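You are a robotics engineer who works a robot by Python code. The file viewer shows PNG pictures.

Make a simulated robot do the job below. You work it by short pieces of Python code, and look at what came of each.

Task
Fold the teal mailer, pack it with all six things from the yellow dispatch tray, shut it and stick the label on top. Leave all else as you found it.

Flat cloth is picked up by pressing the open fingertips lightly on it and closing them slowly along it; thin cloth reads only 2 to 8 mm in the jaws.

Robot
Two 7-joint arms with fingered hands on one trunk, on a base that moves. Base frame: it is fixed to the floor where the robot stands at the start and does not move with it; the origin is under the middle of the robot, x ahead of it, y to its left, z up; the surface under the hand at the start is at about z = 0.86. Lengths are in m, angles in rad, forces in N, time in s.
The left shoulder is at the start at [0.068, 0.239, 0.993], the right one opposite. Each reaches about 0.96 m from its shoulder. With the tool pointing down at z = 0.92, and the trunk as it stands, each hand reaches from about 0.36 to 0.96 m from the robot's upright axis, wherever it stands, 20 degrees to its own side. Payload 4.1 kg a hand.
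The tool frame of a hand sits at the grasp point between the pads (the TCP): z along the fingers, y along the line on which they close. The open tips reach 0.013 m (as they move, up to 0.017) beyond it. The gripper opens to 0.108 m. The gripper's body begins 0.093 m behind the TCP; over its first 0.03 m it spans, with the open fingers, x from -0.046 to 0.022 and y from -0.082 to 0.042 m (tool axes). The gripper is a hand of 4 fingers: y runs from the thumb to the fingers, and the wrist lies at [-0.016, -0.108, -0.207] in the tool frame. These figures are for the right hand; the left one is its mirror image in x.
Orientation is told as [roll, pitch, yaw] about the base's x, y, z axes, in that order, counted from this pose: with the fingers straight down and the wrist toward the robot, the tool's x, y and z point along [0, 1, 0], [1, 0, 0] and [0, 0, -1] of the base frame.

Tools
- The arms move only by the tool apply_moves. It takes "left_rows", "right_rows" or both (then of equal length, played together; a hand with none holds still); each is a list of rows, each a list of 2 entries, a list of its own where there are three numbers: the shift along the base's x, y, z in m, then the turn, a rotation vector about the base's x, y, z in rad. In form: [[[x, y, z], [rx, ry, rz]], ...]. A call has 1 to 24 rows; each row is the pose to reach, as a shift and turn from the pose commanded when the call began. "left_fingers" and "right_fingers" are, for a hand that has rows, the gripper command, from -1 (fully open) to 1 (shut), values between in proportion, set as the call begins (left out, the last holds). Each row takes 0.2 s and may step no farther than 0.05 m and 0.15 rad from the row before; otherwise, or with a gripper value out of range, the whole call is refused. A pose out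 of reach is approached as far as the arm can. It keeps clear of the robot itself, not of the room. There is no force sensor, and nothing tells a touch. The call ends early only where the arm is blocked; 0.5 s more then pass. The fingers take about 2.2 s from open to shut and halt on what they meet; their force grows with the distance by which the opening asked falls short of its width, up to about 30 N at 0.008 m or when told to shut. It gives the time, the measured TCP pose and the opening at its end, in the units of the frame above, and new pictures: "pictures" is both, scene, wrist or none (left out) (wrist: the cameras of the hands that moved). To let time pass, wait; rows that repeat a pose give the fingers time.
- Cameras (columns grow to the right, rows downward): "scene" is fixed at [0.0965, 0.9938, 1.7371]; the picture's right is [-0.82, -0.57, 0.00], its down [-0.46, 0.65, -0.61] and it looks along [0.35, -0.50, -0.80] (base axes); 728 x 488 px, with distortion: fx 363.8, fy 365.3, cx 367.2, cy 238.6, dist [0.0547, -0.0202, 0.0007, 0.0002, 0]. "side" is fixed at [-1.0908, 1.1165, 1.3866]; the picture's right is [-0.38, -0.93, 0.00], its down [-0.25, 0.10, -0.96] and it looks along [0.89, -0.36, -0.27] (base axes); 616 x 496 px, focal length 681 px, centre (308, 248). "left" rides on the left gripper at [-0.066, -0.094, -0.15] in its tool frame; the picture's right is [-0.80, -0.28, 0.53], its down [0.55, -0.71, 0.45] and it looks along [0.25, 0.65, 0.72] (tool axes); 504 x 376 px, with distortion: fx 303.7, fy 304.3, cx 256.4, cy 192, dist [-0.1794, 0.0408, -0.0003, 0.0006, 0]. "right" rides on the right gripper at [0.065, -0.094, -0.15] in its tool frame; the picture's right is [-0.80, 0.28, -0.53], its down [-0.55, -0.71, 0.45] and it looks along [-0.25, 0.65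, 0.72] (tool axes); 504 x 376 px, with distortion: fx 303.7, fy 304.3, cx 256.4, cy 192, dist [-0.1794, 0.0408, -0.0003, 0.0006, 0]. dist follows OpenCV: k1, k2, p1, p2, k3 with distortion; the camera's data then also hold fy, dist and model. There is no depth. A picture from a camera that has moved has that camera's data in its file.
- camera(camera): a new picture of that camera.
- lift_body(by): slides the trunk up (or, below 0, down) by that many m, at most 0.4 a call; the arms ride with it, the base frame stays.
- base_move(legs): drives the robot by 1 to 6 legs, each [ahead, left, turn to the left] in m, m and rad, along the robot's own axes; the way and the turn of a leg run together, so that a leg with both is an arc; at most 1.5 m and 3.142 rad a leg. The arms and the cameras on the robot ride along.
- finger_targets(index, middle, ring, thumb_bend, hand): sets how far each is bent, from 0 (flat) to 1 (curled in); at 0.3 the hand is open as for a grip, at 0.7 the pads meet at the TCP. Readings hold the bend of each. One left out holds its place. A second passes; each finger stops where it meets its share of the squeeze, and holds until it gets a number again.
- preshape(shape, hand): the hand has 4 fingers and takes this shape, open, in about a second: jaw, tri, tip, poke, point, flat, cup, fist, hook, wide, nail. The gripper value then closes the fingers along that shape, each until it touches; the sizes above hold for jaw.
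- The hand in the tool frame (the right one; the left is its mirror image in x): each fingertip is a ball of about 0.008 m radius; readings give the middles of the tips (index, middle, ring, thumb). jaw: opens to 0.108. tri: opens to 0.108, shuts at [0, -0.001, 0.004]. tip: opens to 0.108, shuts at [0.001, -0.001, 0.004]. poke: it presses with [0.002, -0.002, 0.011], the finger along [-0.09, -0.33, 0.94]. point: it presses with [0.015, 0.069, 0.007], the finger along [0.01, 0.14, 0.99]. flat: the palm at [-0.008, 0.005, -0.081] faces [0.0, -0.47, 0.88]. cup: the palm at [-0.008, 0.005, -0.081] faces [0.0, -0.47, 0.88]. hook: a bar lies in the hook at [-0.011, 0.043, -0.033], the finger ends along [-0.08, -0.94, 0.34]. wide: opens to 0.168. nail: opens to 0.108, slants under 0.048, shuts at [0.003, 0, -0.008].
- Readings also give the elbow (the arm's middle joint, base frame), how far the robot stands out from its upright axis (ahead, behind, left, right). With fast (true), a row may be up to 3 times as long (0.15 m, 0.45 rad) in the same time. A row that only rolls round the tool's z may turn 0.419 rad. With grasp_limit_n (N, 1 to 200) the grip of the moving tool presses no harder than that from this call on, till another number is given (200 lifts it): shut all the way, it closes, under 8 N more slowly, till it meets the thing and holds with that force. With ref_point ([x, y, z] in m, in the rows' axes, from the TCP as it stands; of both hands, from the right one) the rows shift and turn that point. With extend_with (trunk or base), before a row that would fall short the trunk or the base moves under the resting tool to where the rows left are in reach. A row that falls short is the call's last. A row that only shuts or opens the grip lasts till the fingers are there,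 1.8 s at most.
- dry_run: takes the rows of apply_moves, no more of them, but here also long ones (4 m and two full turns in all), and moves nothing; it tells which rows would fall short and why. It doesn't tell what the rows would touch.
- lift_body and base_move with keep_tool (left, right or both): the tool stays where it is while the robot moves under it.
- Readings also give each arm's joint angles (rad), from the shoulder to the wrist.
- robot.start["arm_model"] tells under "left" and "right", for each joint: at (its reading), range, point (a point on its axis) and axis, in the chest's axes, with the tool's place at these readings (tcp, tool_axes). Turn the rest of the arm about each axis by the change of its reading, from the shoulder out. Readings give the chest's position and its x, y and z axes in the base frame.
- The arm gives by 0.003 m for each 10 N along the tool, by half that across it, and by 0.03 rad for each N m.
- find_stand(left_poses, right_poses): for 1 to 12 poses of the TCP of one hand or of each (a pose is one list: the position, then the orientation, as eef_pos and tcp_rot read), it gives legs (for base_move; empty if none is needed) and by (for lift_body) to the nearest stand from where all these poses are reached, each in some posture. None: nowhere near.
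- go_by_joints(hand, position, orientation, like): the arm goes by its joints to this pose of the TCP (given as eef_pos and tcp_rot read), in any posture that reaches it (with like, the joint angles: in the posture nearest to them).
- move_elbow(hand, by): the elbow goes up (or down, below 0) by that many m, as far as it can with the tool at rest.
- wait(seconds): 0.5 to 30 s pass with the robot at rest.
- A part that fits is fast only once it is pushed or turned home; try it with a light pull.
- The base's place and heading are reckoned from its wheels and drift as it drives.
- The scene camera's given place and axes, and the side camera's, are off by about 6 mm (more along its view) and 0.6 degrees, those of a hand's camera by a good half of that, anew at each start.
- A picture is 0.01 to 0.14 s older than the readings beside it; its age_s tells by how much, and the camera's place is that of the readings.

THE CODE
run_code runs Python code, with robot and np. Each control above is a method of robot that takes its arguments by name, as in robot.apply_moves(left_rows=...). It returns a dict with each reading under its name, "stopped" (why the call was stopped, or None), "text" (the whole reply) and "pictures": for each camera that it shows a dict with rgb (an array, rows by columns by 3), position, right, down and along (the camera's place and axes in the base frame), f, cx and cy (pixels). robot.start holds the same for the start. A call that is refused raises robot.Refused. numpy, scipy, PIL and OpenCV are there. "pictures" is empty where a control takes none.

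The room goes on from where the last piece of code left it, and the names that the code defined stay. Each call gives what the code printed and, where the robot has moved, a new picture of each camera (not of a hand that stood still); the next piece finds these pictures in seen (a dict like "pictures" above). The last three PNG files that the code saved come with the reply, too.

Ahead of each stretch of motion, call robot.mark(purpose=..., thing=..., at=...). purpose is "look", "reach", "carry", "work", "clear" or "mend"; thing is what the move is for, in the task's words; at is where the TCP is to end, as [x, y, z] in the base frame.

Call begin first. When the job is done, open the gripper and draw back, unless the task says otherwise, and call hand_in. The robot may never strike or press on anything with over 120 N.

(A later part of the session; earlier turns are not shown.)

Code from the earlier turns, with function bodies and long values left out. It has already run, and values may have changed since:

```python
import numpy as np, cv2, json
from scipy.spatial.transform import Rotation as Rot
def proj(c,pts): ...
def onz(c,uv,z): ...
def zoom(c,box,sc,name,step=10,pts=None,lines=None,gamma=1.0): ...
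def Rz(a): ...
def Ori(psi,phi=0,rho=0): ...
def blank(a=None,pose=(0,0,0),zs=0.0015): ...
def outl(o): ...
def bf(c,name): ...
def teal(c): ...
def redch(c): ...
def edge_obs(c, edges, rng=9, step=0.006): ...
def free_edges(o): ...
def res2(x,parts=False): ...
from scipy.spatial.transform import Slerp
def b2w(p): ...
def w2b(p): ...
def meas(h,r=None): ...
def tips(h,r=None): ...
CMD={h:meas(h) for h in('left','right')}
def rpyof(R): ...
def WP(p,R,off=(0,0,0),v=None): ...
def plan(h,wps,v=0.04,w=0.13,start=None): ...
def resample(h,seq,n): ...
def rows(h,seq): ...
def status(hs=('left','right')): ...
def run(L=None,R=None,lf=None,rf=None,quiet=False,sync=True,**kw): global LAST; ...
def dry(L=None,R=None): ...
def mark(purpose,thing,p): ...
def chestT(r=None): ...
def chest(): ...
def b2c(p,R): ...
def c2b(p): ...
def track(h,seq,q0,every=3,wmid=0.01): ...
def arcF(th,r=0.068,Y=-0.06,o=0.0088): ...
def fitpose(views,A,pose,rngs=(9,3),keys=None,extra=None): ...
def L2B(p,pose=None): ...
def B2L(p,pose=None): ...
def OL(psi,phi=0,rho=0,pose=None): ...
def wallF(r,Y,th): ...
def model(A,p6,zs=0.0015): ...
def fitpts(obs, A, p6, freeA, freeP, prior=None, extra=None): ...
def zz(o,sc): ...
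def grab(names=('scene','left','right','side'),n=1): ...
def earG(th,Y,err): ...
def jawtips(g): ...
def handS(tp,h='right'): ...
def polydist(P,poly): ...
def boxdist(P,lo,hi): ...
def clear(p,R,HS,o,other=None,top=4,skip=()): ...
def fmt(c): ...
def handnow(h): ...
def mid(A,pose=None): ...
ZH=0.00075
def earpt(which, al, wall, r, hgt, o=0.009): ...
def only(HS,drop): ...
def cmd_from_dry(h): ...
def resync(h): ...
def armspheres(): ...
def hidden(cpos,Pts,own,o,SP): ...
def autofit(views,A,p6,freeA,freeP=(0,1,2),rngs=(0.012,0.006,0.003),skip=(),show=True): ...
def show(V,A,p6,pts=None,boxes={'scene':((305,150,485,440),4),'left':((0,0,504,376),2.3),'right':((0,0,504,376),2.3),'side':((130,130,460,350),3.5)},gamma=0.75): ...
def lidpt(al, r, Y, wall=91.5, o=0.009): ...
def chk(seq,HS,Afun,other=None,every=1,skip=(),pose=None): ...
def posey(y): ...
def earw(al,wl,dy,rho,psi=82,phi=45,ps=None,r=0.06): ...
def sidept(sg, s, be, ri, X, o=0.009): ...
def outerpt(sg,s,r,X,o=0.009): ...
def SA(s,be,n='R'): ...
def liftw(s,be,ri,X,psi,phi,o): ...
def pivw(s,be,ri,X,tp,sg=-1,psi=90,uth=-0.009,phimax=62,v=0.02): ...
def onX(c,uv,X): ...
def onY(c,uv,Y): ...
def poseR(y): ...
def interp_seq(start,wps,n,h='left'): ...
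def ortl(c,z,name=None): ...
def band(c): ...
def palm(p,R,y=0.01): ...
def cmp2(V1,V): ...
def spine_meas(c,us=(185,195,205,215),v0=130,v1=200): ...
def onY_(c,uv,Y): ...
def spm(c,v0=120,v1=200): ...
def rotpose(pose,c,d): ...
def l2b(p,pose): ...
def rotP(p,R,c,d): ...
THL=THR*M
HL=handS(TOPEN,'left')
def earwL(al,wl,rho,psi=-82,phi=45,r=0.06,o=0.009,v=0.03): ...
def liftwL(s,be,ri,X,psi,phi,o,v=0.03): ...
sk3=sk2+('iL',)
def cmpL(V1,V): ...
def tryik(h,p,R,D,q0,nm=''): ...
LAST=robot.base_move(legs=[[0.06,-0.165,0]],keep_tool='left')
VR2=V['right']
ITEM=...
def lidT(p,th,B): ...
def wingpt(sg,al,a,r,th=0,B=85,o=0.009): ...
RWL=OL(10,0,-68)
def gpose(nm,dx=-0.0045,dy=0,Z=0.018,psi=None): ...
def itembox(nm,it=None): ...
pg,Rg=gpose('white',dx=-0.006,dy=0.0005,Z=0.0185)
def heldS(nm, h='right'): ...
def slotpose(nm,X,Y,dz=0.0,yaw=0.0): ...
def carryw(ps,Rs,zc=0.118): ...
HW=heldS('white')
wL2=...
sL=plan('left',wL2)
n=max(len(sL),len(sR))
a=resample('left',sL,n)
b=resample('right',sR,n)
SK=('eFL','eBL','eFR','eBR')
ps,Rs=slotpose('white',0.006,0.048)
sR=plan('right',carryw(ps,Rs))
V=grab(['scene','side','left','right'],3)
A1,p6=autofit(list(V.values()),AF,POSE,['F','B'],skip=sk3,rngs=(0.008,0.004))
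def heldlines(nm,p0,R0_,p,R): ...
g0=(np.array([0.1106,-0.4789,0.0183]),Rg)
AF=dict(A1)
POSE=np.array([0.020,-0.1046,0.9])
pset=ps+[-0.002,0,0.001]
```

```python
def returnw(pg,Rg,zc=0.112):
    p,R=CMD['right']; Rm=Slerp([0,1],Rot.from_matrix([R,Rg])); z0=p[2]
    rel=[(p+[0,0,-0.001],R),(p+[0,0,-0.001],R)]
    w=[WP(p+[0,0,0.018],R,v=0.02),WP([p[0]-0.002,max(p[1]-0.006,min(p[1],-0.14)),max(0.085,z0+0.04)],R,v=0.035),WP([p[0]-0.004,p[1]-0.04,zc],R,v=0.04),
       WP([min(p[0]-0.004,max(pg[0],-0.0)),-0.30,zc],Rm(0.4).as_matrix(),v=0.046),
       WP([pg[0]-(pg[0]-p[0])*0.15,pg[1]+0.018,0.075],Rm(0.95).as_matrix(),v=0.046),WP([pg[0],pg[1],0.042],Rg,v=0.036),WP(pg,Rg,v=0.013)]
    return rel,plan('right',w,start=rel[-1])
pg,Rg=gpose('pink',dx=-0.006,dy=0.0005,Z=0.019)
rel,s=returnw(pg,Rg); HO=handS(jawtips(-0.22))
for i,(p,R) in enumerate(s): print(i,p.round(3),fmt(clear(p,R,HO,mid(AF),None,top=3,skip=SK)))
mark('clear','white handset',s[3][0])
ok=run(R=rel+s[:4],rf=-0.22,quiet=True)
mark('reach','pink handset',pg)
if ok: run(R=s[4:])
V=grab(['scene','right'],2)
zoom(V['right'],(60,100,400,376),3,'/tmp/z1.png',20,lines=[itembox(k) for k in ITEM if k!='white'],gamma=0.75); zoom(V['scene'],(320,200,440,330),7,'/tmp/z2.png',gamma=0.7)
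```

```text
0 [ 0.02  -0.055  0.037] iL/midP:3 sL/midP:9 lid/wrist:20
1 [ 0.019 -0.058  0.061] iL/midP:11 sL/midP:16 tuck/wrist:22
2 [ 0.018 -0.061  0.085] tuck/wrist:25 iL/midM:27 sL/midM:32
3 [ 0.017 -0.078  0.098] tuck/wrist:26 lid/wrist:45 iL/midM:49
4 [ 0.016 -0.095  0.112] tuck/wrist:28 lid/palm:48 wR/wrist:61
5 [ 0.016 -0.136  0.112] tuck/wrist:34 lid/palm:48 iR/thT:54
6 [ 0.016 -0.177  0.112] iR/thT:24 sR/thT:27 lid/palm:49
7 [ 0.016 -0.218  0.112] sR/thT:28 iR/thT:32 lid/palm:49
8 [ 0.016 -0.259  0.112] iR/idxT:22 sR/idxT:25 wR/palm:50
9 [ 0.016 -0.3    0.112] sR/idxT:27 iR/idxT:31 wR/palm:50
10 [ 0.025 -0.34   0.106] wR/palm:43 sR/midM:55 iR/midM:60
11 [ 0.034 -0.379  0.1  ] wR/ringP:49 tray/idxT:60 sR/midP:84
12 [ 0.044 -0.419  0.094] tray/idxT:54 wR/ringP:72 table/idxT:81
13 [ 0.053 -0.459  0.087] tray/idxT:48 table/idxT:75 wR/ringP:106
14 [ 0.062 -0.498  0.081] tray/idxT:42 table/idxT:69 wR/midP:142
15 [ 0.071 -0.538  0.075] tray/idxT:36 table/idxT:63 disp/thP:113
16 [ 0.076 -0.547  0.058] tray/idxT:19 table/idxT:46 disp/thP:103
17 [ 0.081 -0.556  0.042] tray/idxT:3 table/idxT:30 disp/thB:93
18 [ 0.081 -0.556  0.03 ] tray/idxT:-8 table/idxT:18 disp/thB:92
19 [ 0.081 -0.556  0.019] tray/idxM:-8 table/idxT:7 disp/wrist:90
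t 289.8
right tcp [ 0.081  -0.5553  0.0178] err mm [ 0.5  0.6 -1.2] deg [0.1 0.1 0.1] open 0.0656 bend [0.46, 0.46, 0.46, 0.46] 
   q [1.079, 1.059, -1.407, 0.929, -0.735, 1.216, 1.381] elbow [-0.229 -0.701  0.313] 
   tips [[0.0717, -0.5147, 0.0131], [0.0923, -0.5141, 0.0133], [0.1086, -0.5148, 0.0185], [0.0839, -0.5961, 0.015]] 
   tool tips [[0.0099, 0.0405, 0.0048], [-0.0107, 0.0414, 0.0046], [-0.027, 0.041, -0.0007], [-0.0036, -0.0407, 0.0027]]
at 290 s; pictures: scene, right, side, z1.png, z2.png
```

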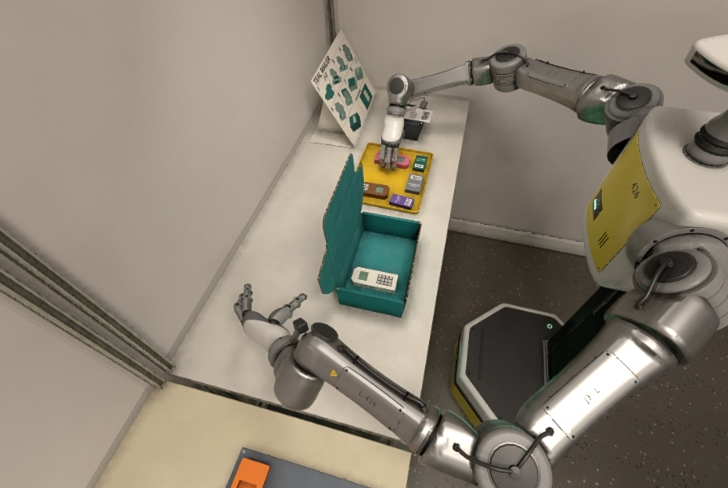

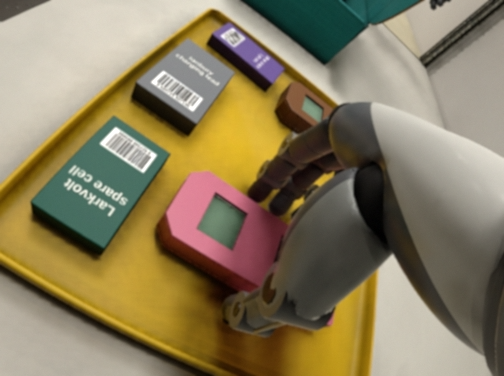

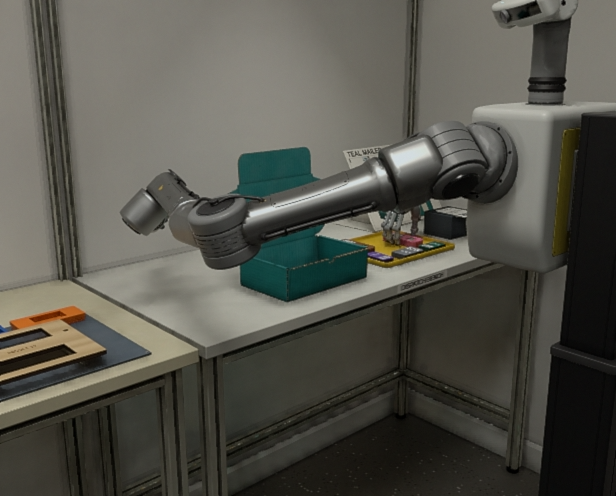

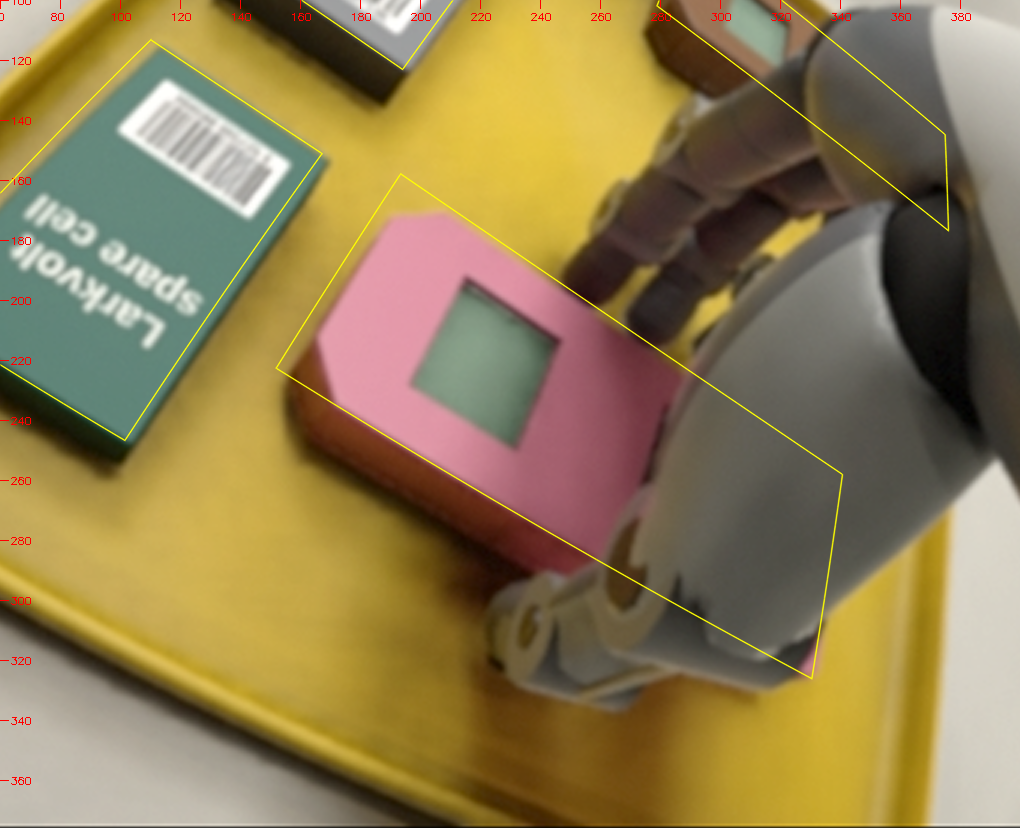

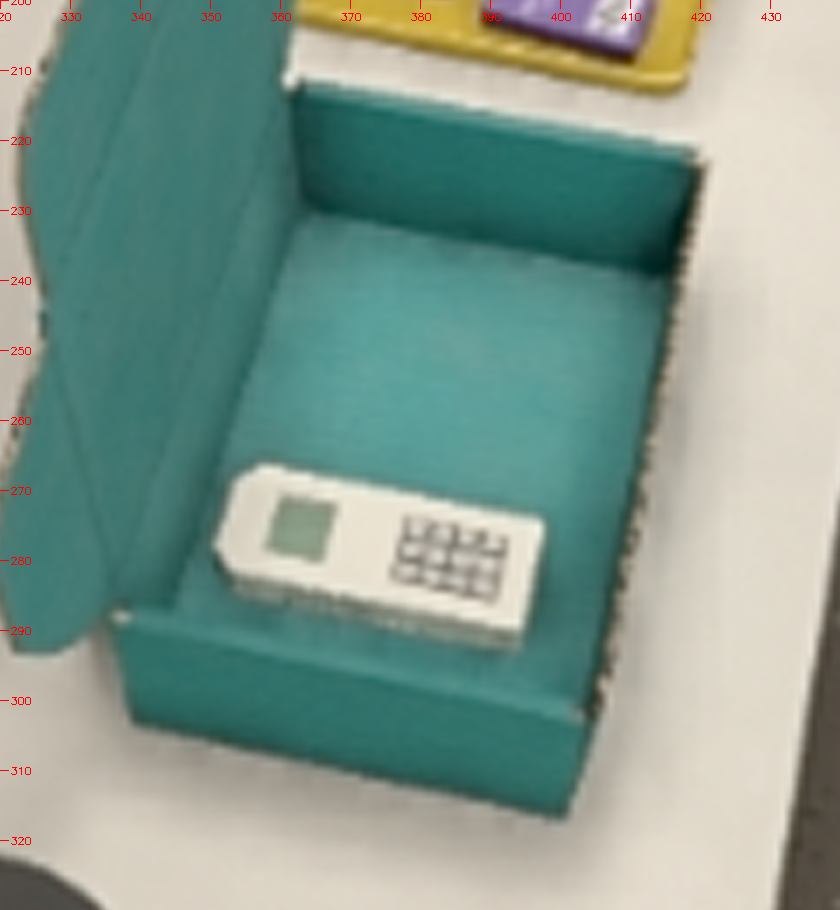

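```python
def grip(nm,lim=15):
    p,R=CMD['right']; run(R=[(p,R)]*2,rf=1,grasp_limit_n=lim,quiet=True)
    print(nm,'opening',LAST['right_opening'],'tcp',meas('right')[0].round(4),np.array(LAST['right_fingertips']).tolist())
def place(nm,X,Y,dz,zc=0.118,yaw=0.0,go=True,v=0.006):
    HW=heldS(nm); ps,Rs=slotpose(nm,X,Y,dz,yaw); pset=ps+[-0.001,0.001,0.0005]
    w=carryw(ps,Rs,zc)+[WP(pset+[0,0,0.012],Rs,v=0.026),WP(pset,Rs,v=v)]
    s=plan('right',w); m=min([clear(p,R,HW,mid(AF),None,top=1,skip=SK+('base',))[0] for p,R in s[3:-3]]); print('min clear',fmt([m]),'end',fmt(clear(*s[-1],HW,mid(AF),None,top=5,skip=SK)),len(s),pset.round(4))
    if go:
        mark('carry',NAMES[nm],pset); run(R=s)
    return s
NAMES={'white':'white handset','pink':'pink handset','brown':'brown handset','gray':'grey box','green':'green box','purple':'purple box'}
ITEM['pink']=(0.0875,-0.556,-1,0.122,0.048,0.0215); ITEM['brown']=(0.1235,-0.3945,2,0.122,0.048,0.0215)
mark('carry','pink handset',L2B(np.array([0.0,-0.042,0.018])))
grip('pink')
if 0.04<LAST['right_opening']<0.052: s=place('pink',0.006,-0.042,0.0)
```

```text
pink opening 0.0434 tcp [ 0.0811 -0.5567  0.0183] [[0.0085, 0.0292, 0.0041], [-0.009, 0.0292, 0.0047], [-0.0269, 0.0289, -0.0002], [-0.0031, -0.0318, 0.0032]]
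min clear B/pink:19 end base/pink:2 table/pink:3 B/pink:18 wR/wrist:22 lid/wrist:27 19 [ 0.0193 -0.1464  0.0188]
t 297.1
right tcp [ 0.02   -0.1468  0.0199] err mm [ 0.6 -0.4  1.1] deg [-0.1 -0.2  0.1] open 0.0434 bend [0.54, 0.54, 0.54, 0.55] 
   q [1.344, 0.595, -1.567, 1.286, -1.04, 0.724, 2.187] elbow [-0.131 -0.531  0.321] 
   tips [[0.011, -0.1178, 0.0157], [0.0296, -0.1174, 0.0158], [0.0464, -0.1175, 0.0201], [0.0236, -0.1786, 0.0167]] 
   tool tips [[0.0085, 0.0292, 0.0041], [-0.0101, 0.0293, 0.0041], [-0.0269, 0.0289, -0.0002], [-0.0031, -0.0318, 0.0032]]
at 297 s; pictures: scene, right, side
```

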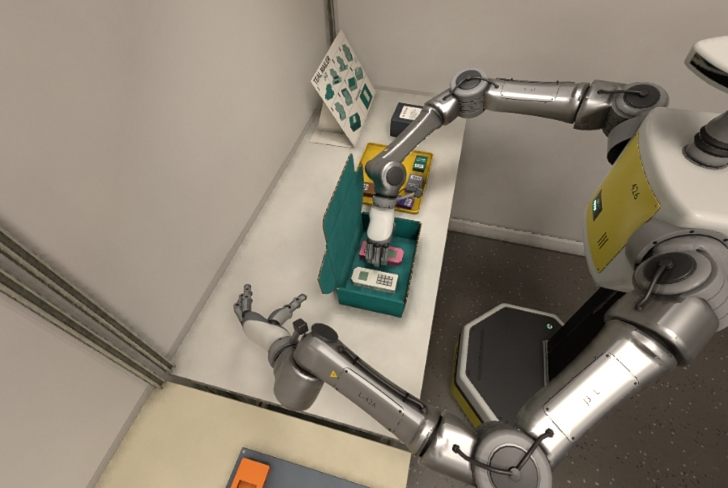

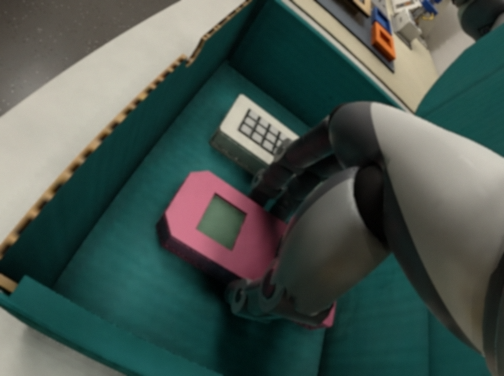

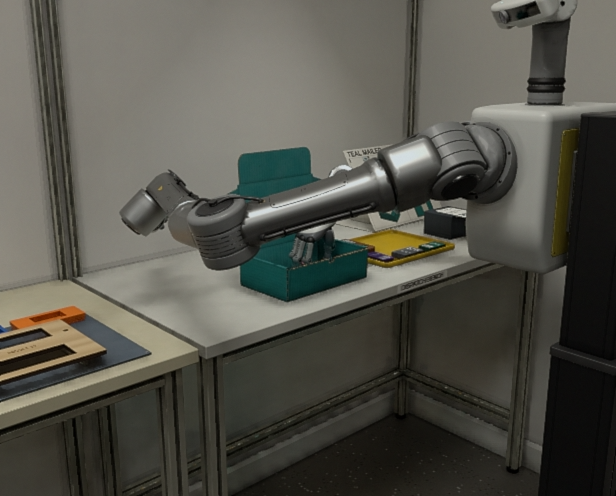

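```python
def fetch(prev,nm,pg,Rg,g,via=None,zc=0.112,grel=None,stop=0):
    rel,s=returnw(pg,Rg,zc)
    if via is not None:
        p,R=CMD['right']; z0=p[2]
        w=[WP(p+[0,0,0.018],R,v=0.02),WP([p[0]-0.002,max(p[1]-0.006,min(p[1],-0.14)),max(0.085,z0+0.04)],R,v=0.035),WP([p[0]-0.004,p[1]-0.04,zc],R,v=0.04)]+via+[WP([pg[0],pg[1],0.042],Rg,v=0.036),WP(pg,Rg,v=0.013)]
        s=plan('right',w,start=rel[-1])
    HO=handS(jawtips(g)); cl=[clear(p,R,HO,mid(AF),None,top=2,skip=SK+('base',)) for p,R in s[:-3]]
    m=min(c[0] for c in cl); print('min clear',fmt([m]),len(s),[round(c[0][0]*1000) for c in cl])
    if m[0]<0.003: print('not run'); return
    mark('clear',NAMES[prev],s[3][0])
    if not run(R=rel+s[:4],rf=g if grel is None else grel,quiet=True): return
    mark('reach',NAMES[nm],pg); run(R=s[4:len(s)-stop],rf=None if grel is None else g)
    V=grab(['scene','right'],2)
    zoom(V['right'],(60,100,400,376),3,'/tmp/z1.png',20,lines=[itembox(k) for k in ITEM if k not in DONE],gamma=0.75); zoom(V['scene'],(320,200,440,330),7,'/tmp/z2.png',gamma=0.7)
DONE=['white','pink']
pg,Rg=gpose('brown',dx=-0.006,dy=0.0,Z=0.019)
fetch('pink','brown',pg,Rg,-0.22,via=[WP([0.018,-0.29,0.112],Ori(91),v=0.046),WP([0.05,-0.365,0.10],Ori(91.5),v=0.046),WP([0.10,-0.392,0.072],Rg,v=0.04)])
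```

```text
min clear iR/thT:21 15 [24, 31, 33, 21, 22, 30, 24, 22, 33, 29, 28, 33]
t 302.5
right tcp [ 0.1169 -0.397   0.0175] err mm [-0.6 -2.3 -1.5] deg [-0.1 -0.   0.1] open 0.065 bend [0.46, 0.46, 0.46, 0.46] 
   q [1.194, 0.819, -1.442, 0.909, -0.805, 1.122, 1.566] elbow [-0.17  -0.621  0.301] 
   tips [[0.107, -0.3577, 0.0139], [0.125, -0.3576, 0.0129], [0.1422, -0.3554, 0.0174], [0.123, -0.438, 0.0144]] 
   tool tips [[0.0085, 0.0397, 0.0035], [-0.0095, 0.0391, 0.0045], [-0.0268, 0.0407, 0.0], [-0.0046, -0.0411, 0.0032]]
at 303 s; pictures: scene, right, side, z1.png, z2.png
```

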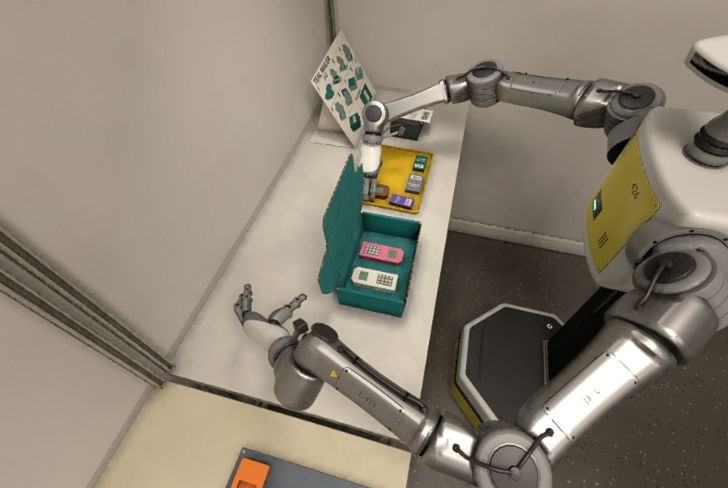

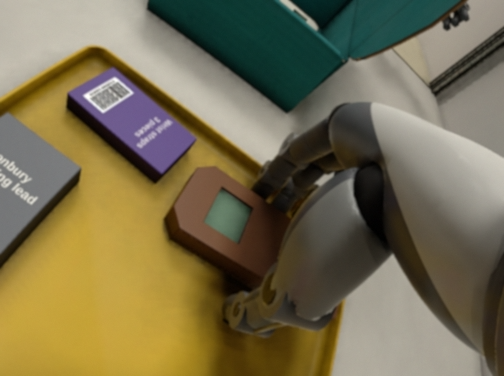

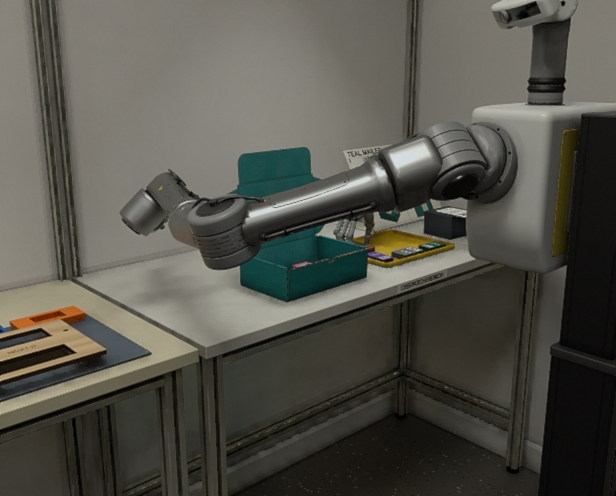

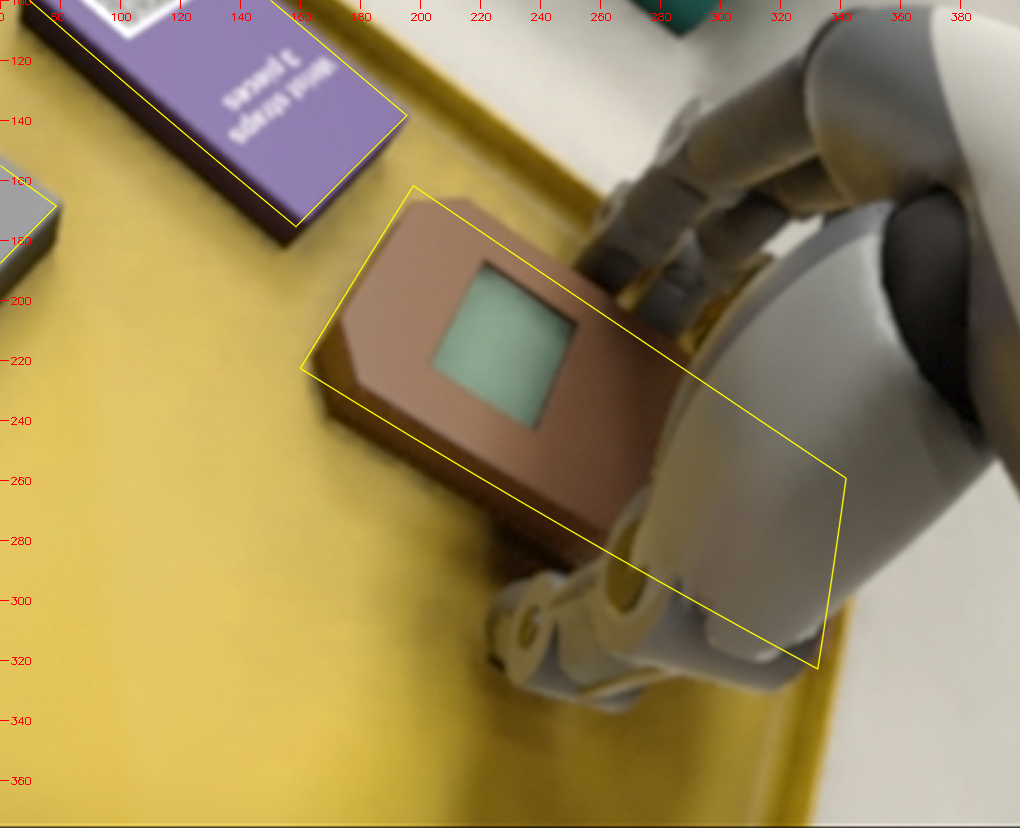

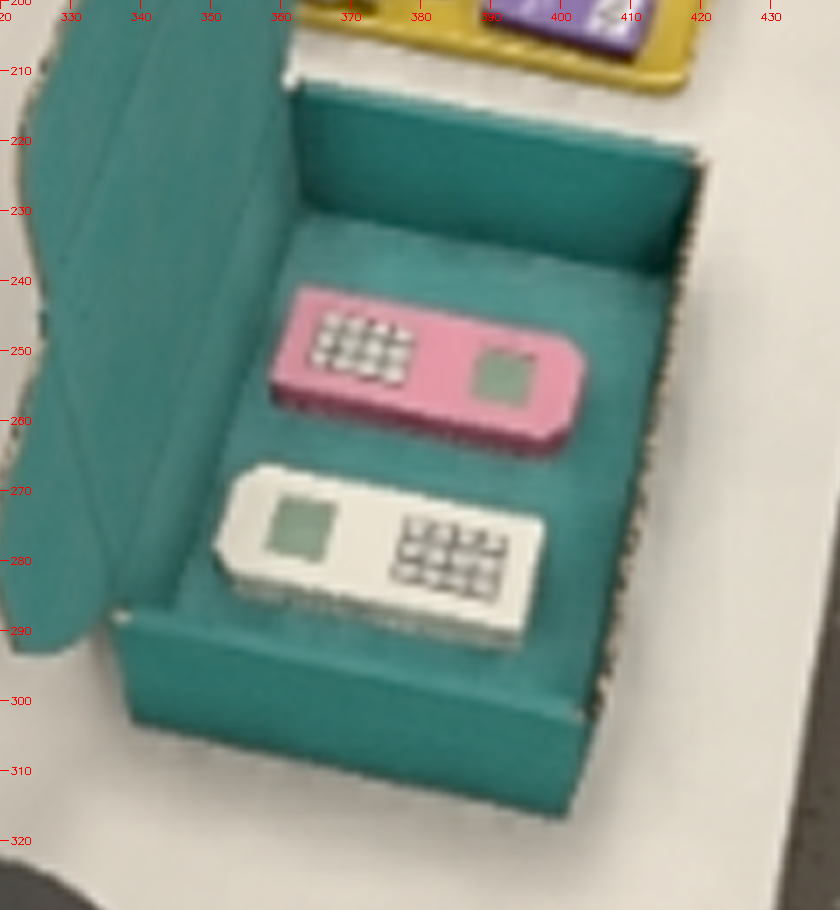

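```python
c=grab(['right'],4)['right']
zoom(c,(55,60,235,250),6,'/tmp/z3.png',10,gamma=0.55)
def thick(c,top,bot,zt):
    p=onz(c,top,zt); from scipy.optimize import minimize_scalar
    r=minimize_scalar(lambda z:np.linalg.norm(proj(c,np.array([p[0],p[1],z]))-bot),bounds=(-0.02,zt),method='bounded'); return p.round(4),round(zt-r.x,4),round(r.fun,1)
print(thick(c,(178.5,228),(168,238.5),0.022),thick(c,(158.5,175),(154.5,182),0.016))
print(thick(VR2,(159.2,181.2),(158,186),0.0165))
```

```text
(array([ 0.0729, -0.4175,  0.022 ]), np.float64(0.0175), np.float64(0.5)) (array([ 0.0477, -0.3932,  0.016 ]), np.float64(0.0085), np.float64(0.1))
(array([ 0.0101, -0.5004,  0.0165]), np.float64(0.0082), np.float64(1.5))
at 303 s; pictures: z3.png
```

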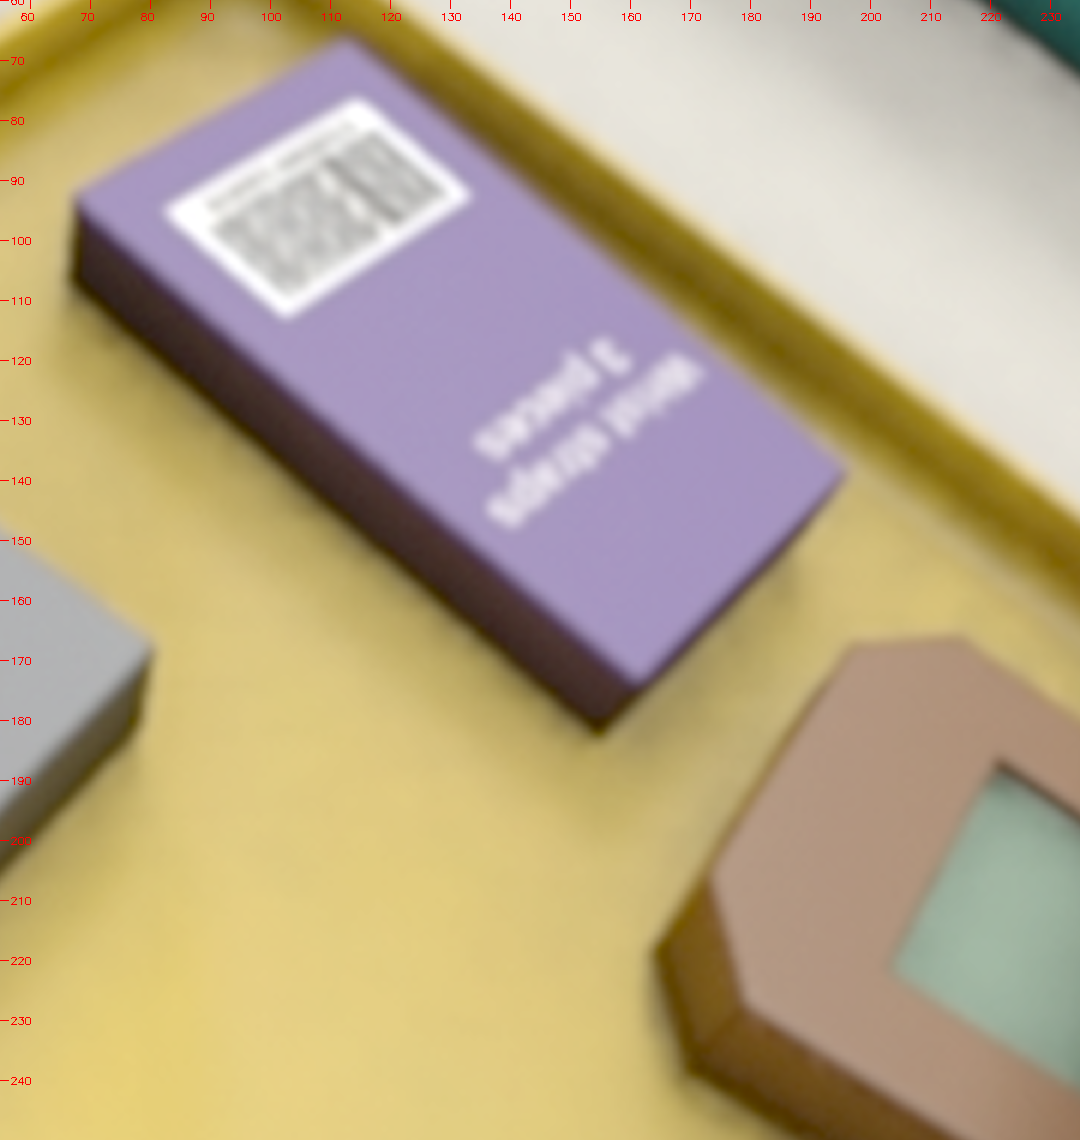

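```python
print(thick(c,(173,206.5),(164,219),0.022),thick(c,(161,174),(154.5,183),0.0155),thick(c,(67.5,92.5),(67,106.5),0.0155),thick(c,(81,168),(78.5,181),0.0165))
print([onz(c,u,0.0155).round(4) for u in [(161,174),(67.5,92.5),(112.5,66),(196.5,138.5)]])
p,R=CMD['right']; mark('carry','brown handset',L2B(np.array([0.0,0.048,0.037])))
CMD0=CMD['right']; run(R=[(p+[0,0.003,0.0005],R),(p+[0,0.004,0.0005],R)],rf=1,grasp_limit_n=15)
t=tips('right'); yc=(t[:3,1].mean()+t[3,1])/2; print('centre',yc)
ITEM['brown']=(0.1235,-0.3918,2,0.122,0.048,0.0215)
def carryw(ps,Rs,zc=0.118):
    p,R=CMD['right']; Rm=Slerp([0,1],Rot.from_matrix([R,Rs])); xm=min(p[0],ps[0])
    return [WP(p+[0,0,0.012],R,v=0.012),WP([p[0]+(xm-p[0])*0.15,p[1]+0.002,0.05],Rm(0.1).as_matrix(),v=0.03),
            WP([p[0]+(xm-p[0])*0.75,max(p[1]+0.008,min(-0.41,p[1]+0.09)),0.098],Rm(0.5).as_matrix(),v=0.042),
            WP([xm-0.004,max(p[1]+0.05,-0.335),zc],Rm(0.85).as_matrix(),v=0.045),WP([ps[0]-0.003,ps[1]-0.045,zc],Rs,v=0.045),WP([ps[0],ps[1]-0.008,zc-0.022],Rs,v=0.03)]
s=place('brown',0.006,0.048,0.0185,go=False)
```

```text
(array([ 0.0644, -0.4086,  0.022 ]), np.float64(0.0173), np.float64(0.6)) (array([ 0.0485, -0.3913,  0.0155]), np.float64(0.0118), np.float64(1.0)) (array([-0.025 , -0.3831,  0.0155]), np.float64(0.0125), np.float64(1.1)) (array([ 0.0137, -0.418 ,  0.0165]), np.float64(0.0142), np.float64(0.4))
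[array([ 0.0485, -0.3913,  0.0155]), array([-0.025 , -0.3831,  0.0155]), array([-0.0223, -0.3435,  0.0155]), array([ 0.0524, -0.3517,  0.0155])]
t 303.4
right tcp [ 0.119  -0.3904  0.0187] err mm [ 1.5  0.3 -0.8] deg [-0.1 -0.   0.1] open 0.0489 bend [0.53, 0.53, 0.53, 0.51] 
   q [1.199, 0.812, -1.443, 0.909, -0.806, 1.119, 1.574] elbow [-0.169 -0.622  0.304] 
   tips [[0.1103, -0.3597, 0.0155], [0.1281, -0.3593, 0.0146], [0.1462, -0.3576, 0.0192], [0.1236, -0.4234, 0.0153]] 
   tool tips [[0.0076, 0.031, 0.0031], [-0.0102, 0.0307, 0.004], [-0.0283, 0.0318, -0.0006], [-0.0034, -0.0332, 0.0035]]
centre -0.39113751137661845
min clear B/brown:20 end iL/midP:9 sL/midP:15 B/brown:18 base/brown:20 lid/wrist:21 18 [ 0.0198 -0.054   0.0377]
at 303 s; pictures: scene, right, side
```

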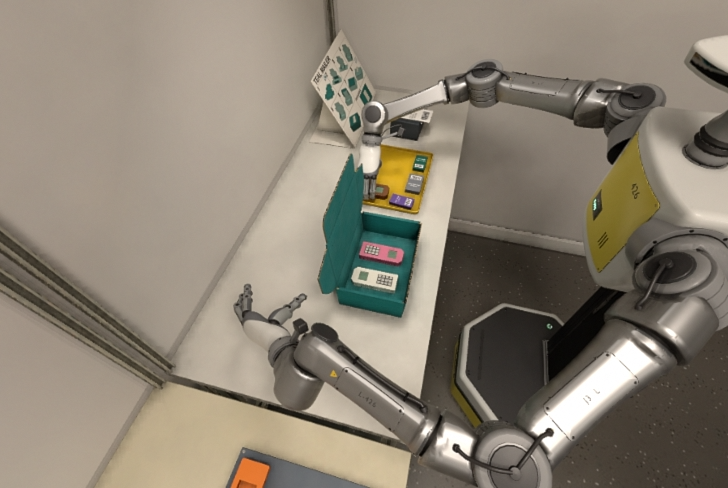

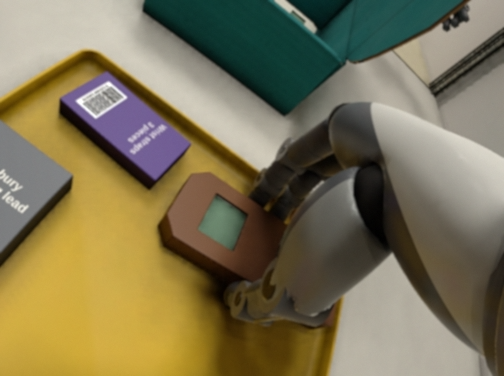

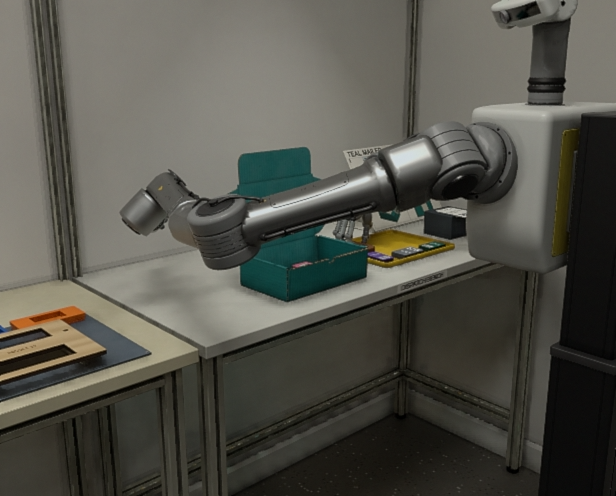

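```python
s=place('brown',0.006,0.046,0.0175)
V=grab(['right'],2); zoom(V['right'],(60,100,400,376),3,'/tmp/z1.png',20,gamma=0.7)
```

```text
min clear B/brown:20 end iL/midP:11 sL/midP:17 B/brown:18 base/brown:19 lid/wrist:21 18 [ 0.0199 -0.056   0.0367]
t 307.5
right tcp [ 0.0182 -0.0563  0.0387] err mm [-1.7 -0.3  2. ] deg [-0.2  0.1  0.1] open 0.0439 bend [0.54, 0.54, 0.54, 0.55] 
   q [1.426, 0.401, -1.571, 1.143, -1.038, 0.737, 2.283] elbow [-0.114 -0.455  0.326] 
   tips [[0.0088, -0.0271, 0.0344], [0.0285, -0.0271, 0.0353], [0.0445, -0.0271, 0.0382], [0.0216, -0.0884, 0.0359]] 
   tool tips [[0.0089, 0.0294, 0.0042], [-0.0108, 0.029, 0.0033], [-0.0268, 0.0287, 0.0004], [-0.0029, -0.0321, 0.0029]]
at 307 s; pictures: scene, right, side, z1.png
```

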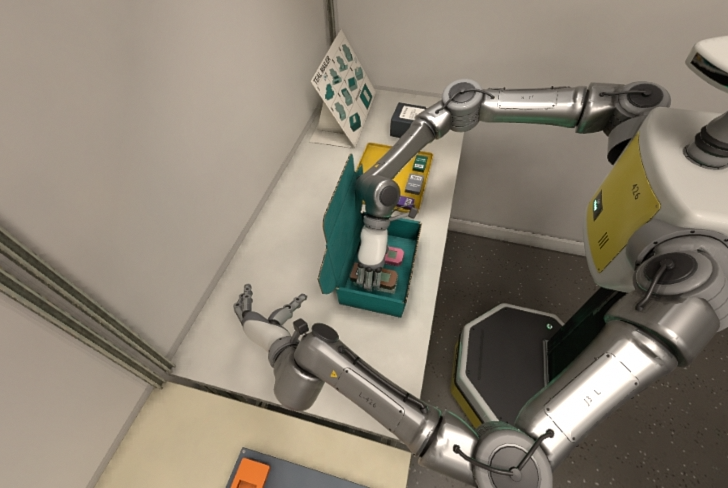

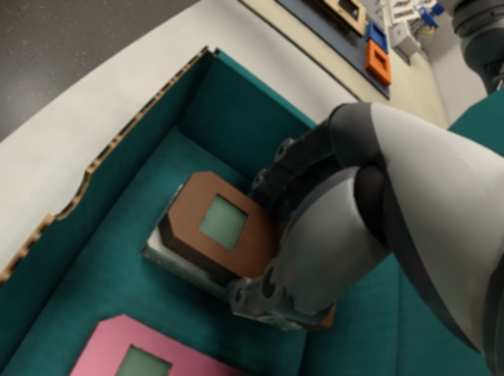

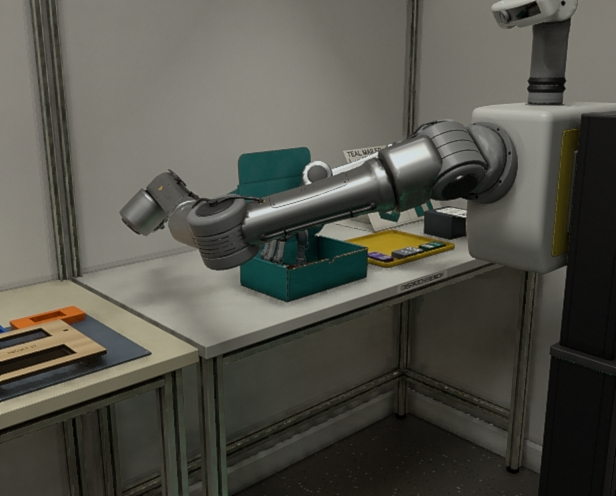

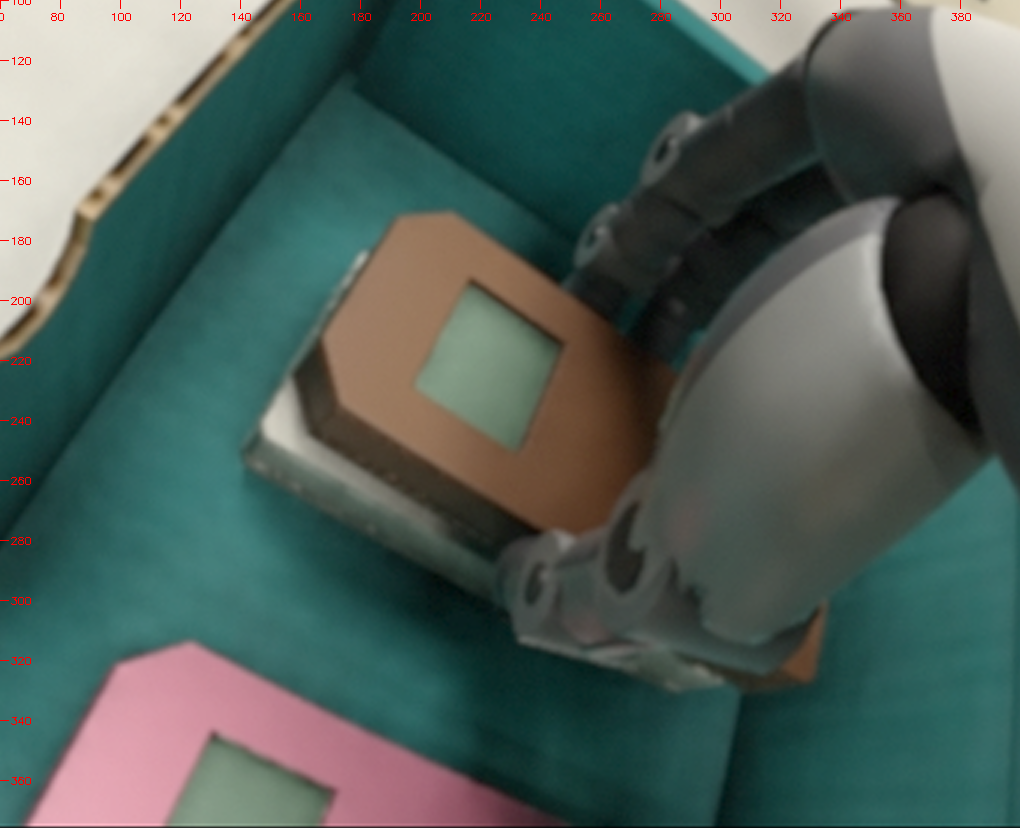

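```python
DONE=['white','pink','brown']
ITEM['green']=(-0.0095,-0.567,0,0.041,0.071,0.0155); ITEM['purple']=(0.0134,-0.3674,-6,0.0745,0.0398,0.0155); ITEM['gray']=(-0.011,-0.4585,0,0.049,0.080,0.017)
pg,Rg=gpose('green',dx=-0.0085,dy=0.0015,Z=0.0175)
fetch('brown','green',pg,Rg,-0.56,grel=-0.2,stop=2,via=[WP([0.008,-0.29,0.112],Ori(90.5),v=0.046),WP([-0.012,-0.50,0.092],Rg,v=0.046),WP([-0.017,-0.555,0.07],Rg,v=0.04)])
V=grab(['right'],3); tp=tips('right')
zoom(V['right'],(100,120,400,376),3.4,'/tmp/z1.png',20,lines=[itembox(k) for k in ITEM if k not in DONE]+[[t,t-[0,0,0.025]] for t in tp],gamma=0.7)
```

```text
min clear iL/midP:3 19 [3, 22, 27, 29, 35, 22, 30, 32, 20, 42, 65, 61, 57, 53, 42, 31]
t 312.8
right tcp [-0.0177 -0.5687  0.0409] err mm [ 0.3 -3.2 -1.1] deg [ 0.1 -0.1  0. ] open 0.0838 bend [0.39, 0.39, 0.39, 0.39] 
   q [1.009, 1.349, -1.403, 1.391, -0.75, 1.07, 1.461] elbow [-0.31  -0.768  0.352] 
   tips [[-0.0264, -0.5193, 0.0356], [-0.009, -0.5201, 0.0368], [0.009, -0.518, 0.0397], [-0.0115, -0.6183, 0.0383]] 
   tool tips [[0.0087, 0.0494, 0.0053], [-0.0087, 0.0486, 0.0041], [-0.0267, 0.0507, 0.0013], [-0.0062, -0.0496, 0.0025]]
at 313 s; pictures: scene, right, side, z2.png, z1.png
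```

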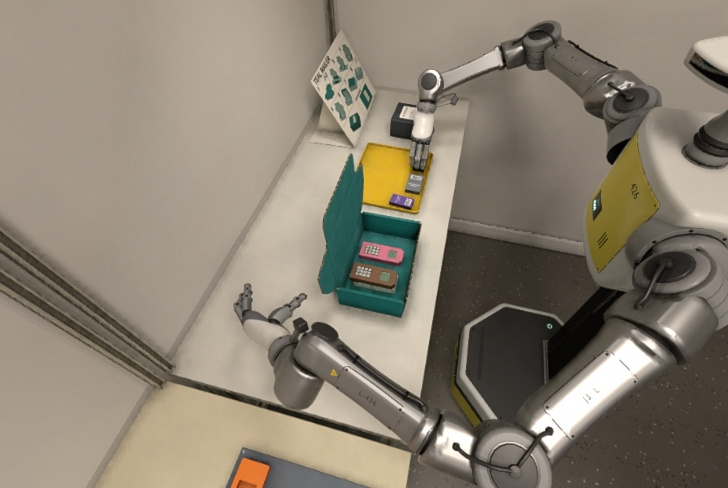

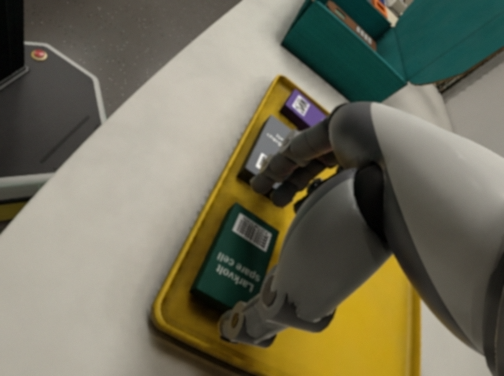

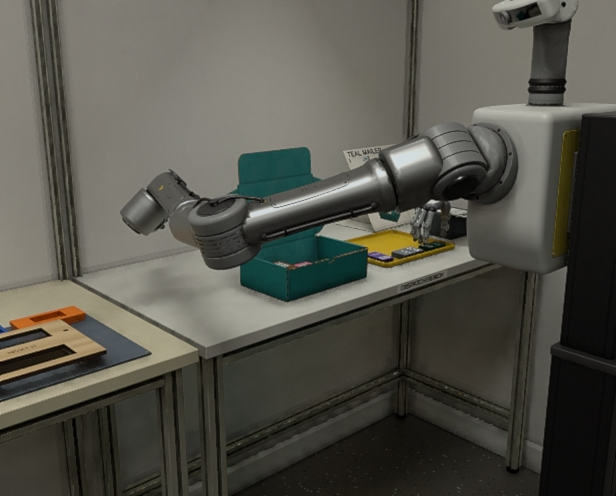

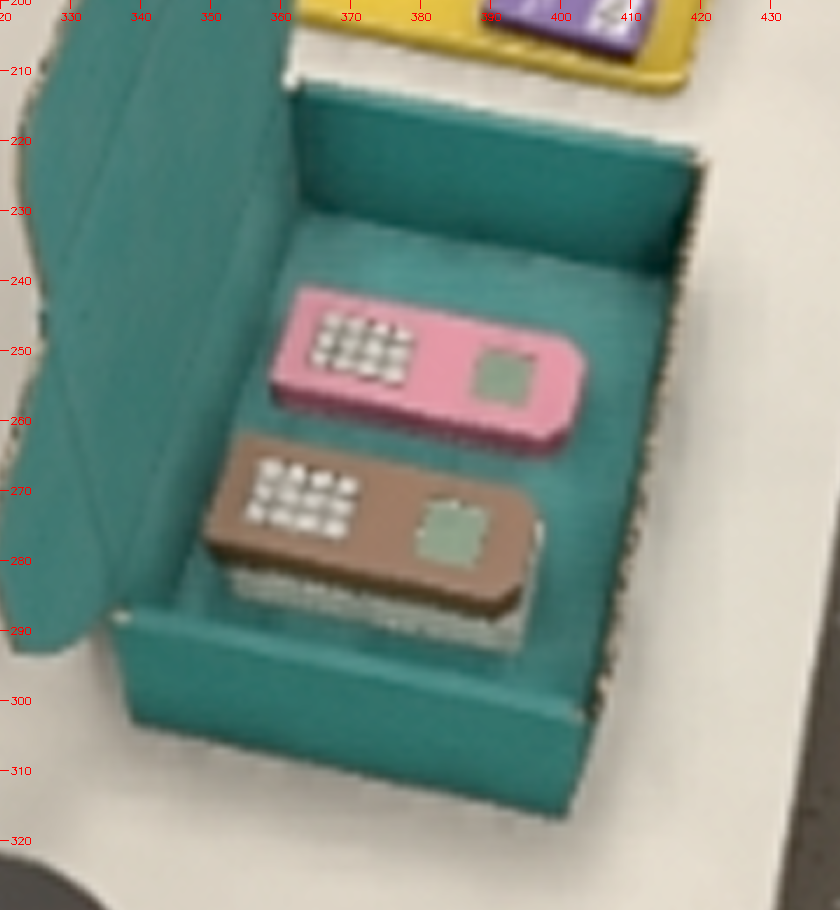

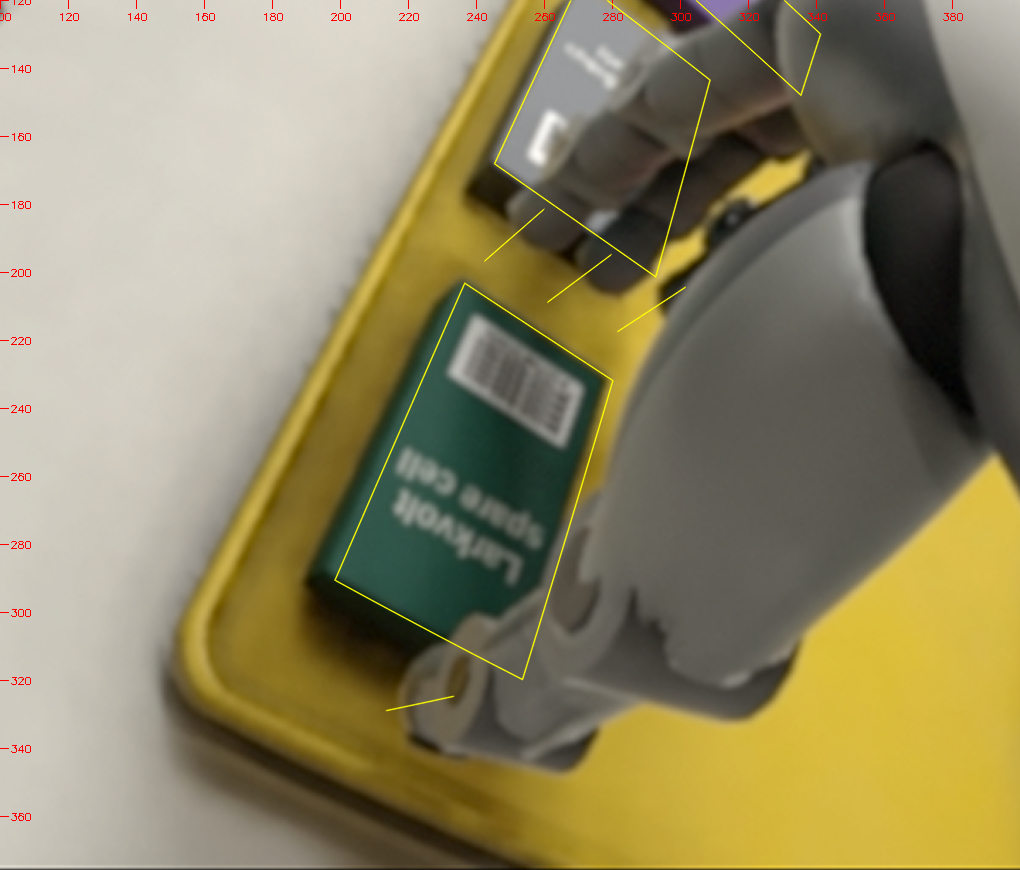

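```python
ITEM['green']=(-0.011,-0.567,0,0.041,0.071,0.0155)
pg=pg+[-0.0012,0.001,-0.0003]
run(R=plan('right',[WP(pg,Rg,v=0.013)]))
mark('carry','green box',L2B(np.array([0.02,-0.042,0.036])))
grip('green',12)
V=grab(['right'],3); zoom(V['right'],(100,120,400,376),3.4,'/tmp/z1.png',20,lines=[itembox(k) for k in ITEM if k not in DONE],gamma=0.7)
s=place('green',0.027,-0.042,0.0185,go=False)
```

```text
t 314.2
right tcp [-0.019  -0.5654  0.0173] err mm [ 0.2 -0.9  0.1] deg [ 0.1 -0.2  0. ] open 0.0839 bend [0.39, 0.39, 0.39, 0.39] 
   q [0.976, 1.319, -1.407, 1.374, -0.754, 1.038, 1.438] elbow [-0.306 -0.764  0.34 ] 
   tips [[-0.0277, -0.516, 0.012], [-0.0093, -0.5169, 0.0136], [0.0077, -0.5147, 0.0161], [-0.0127, -0.615, 0.0148]] 
   tool tips [[0.0087, 0.0494, 0.0053], [-0.0097, 0.0485, 0.0038], [-0.0267, 0.0507, 0.0013], [-0.0062, -0.0496, 0.0025]]
green opening 0.0684 tcp [-0.0188 -0.5649  0.0174] [[0.0079, 0.0433, 0.0054], [-0.0095, 0.0433, 0.0039], [-0.0268, 0.0419, 0.0014], [-0.0044, -0.0411, 0.0028]]
min clear tuck/wrist:13 end wR/wrist:5 lid/wrist:8 tuck/wrist:10 base/green:20 table/green:22 19 [ 0.0388 -0.1432  0.0364]
at 316 s; pictures: scene, right, side, z1.png
```

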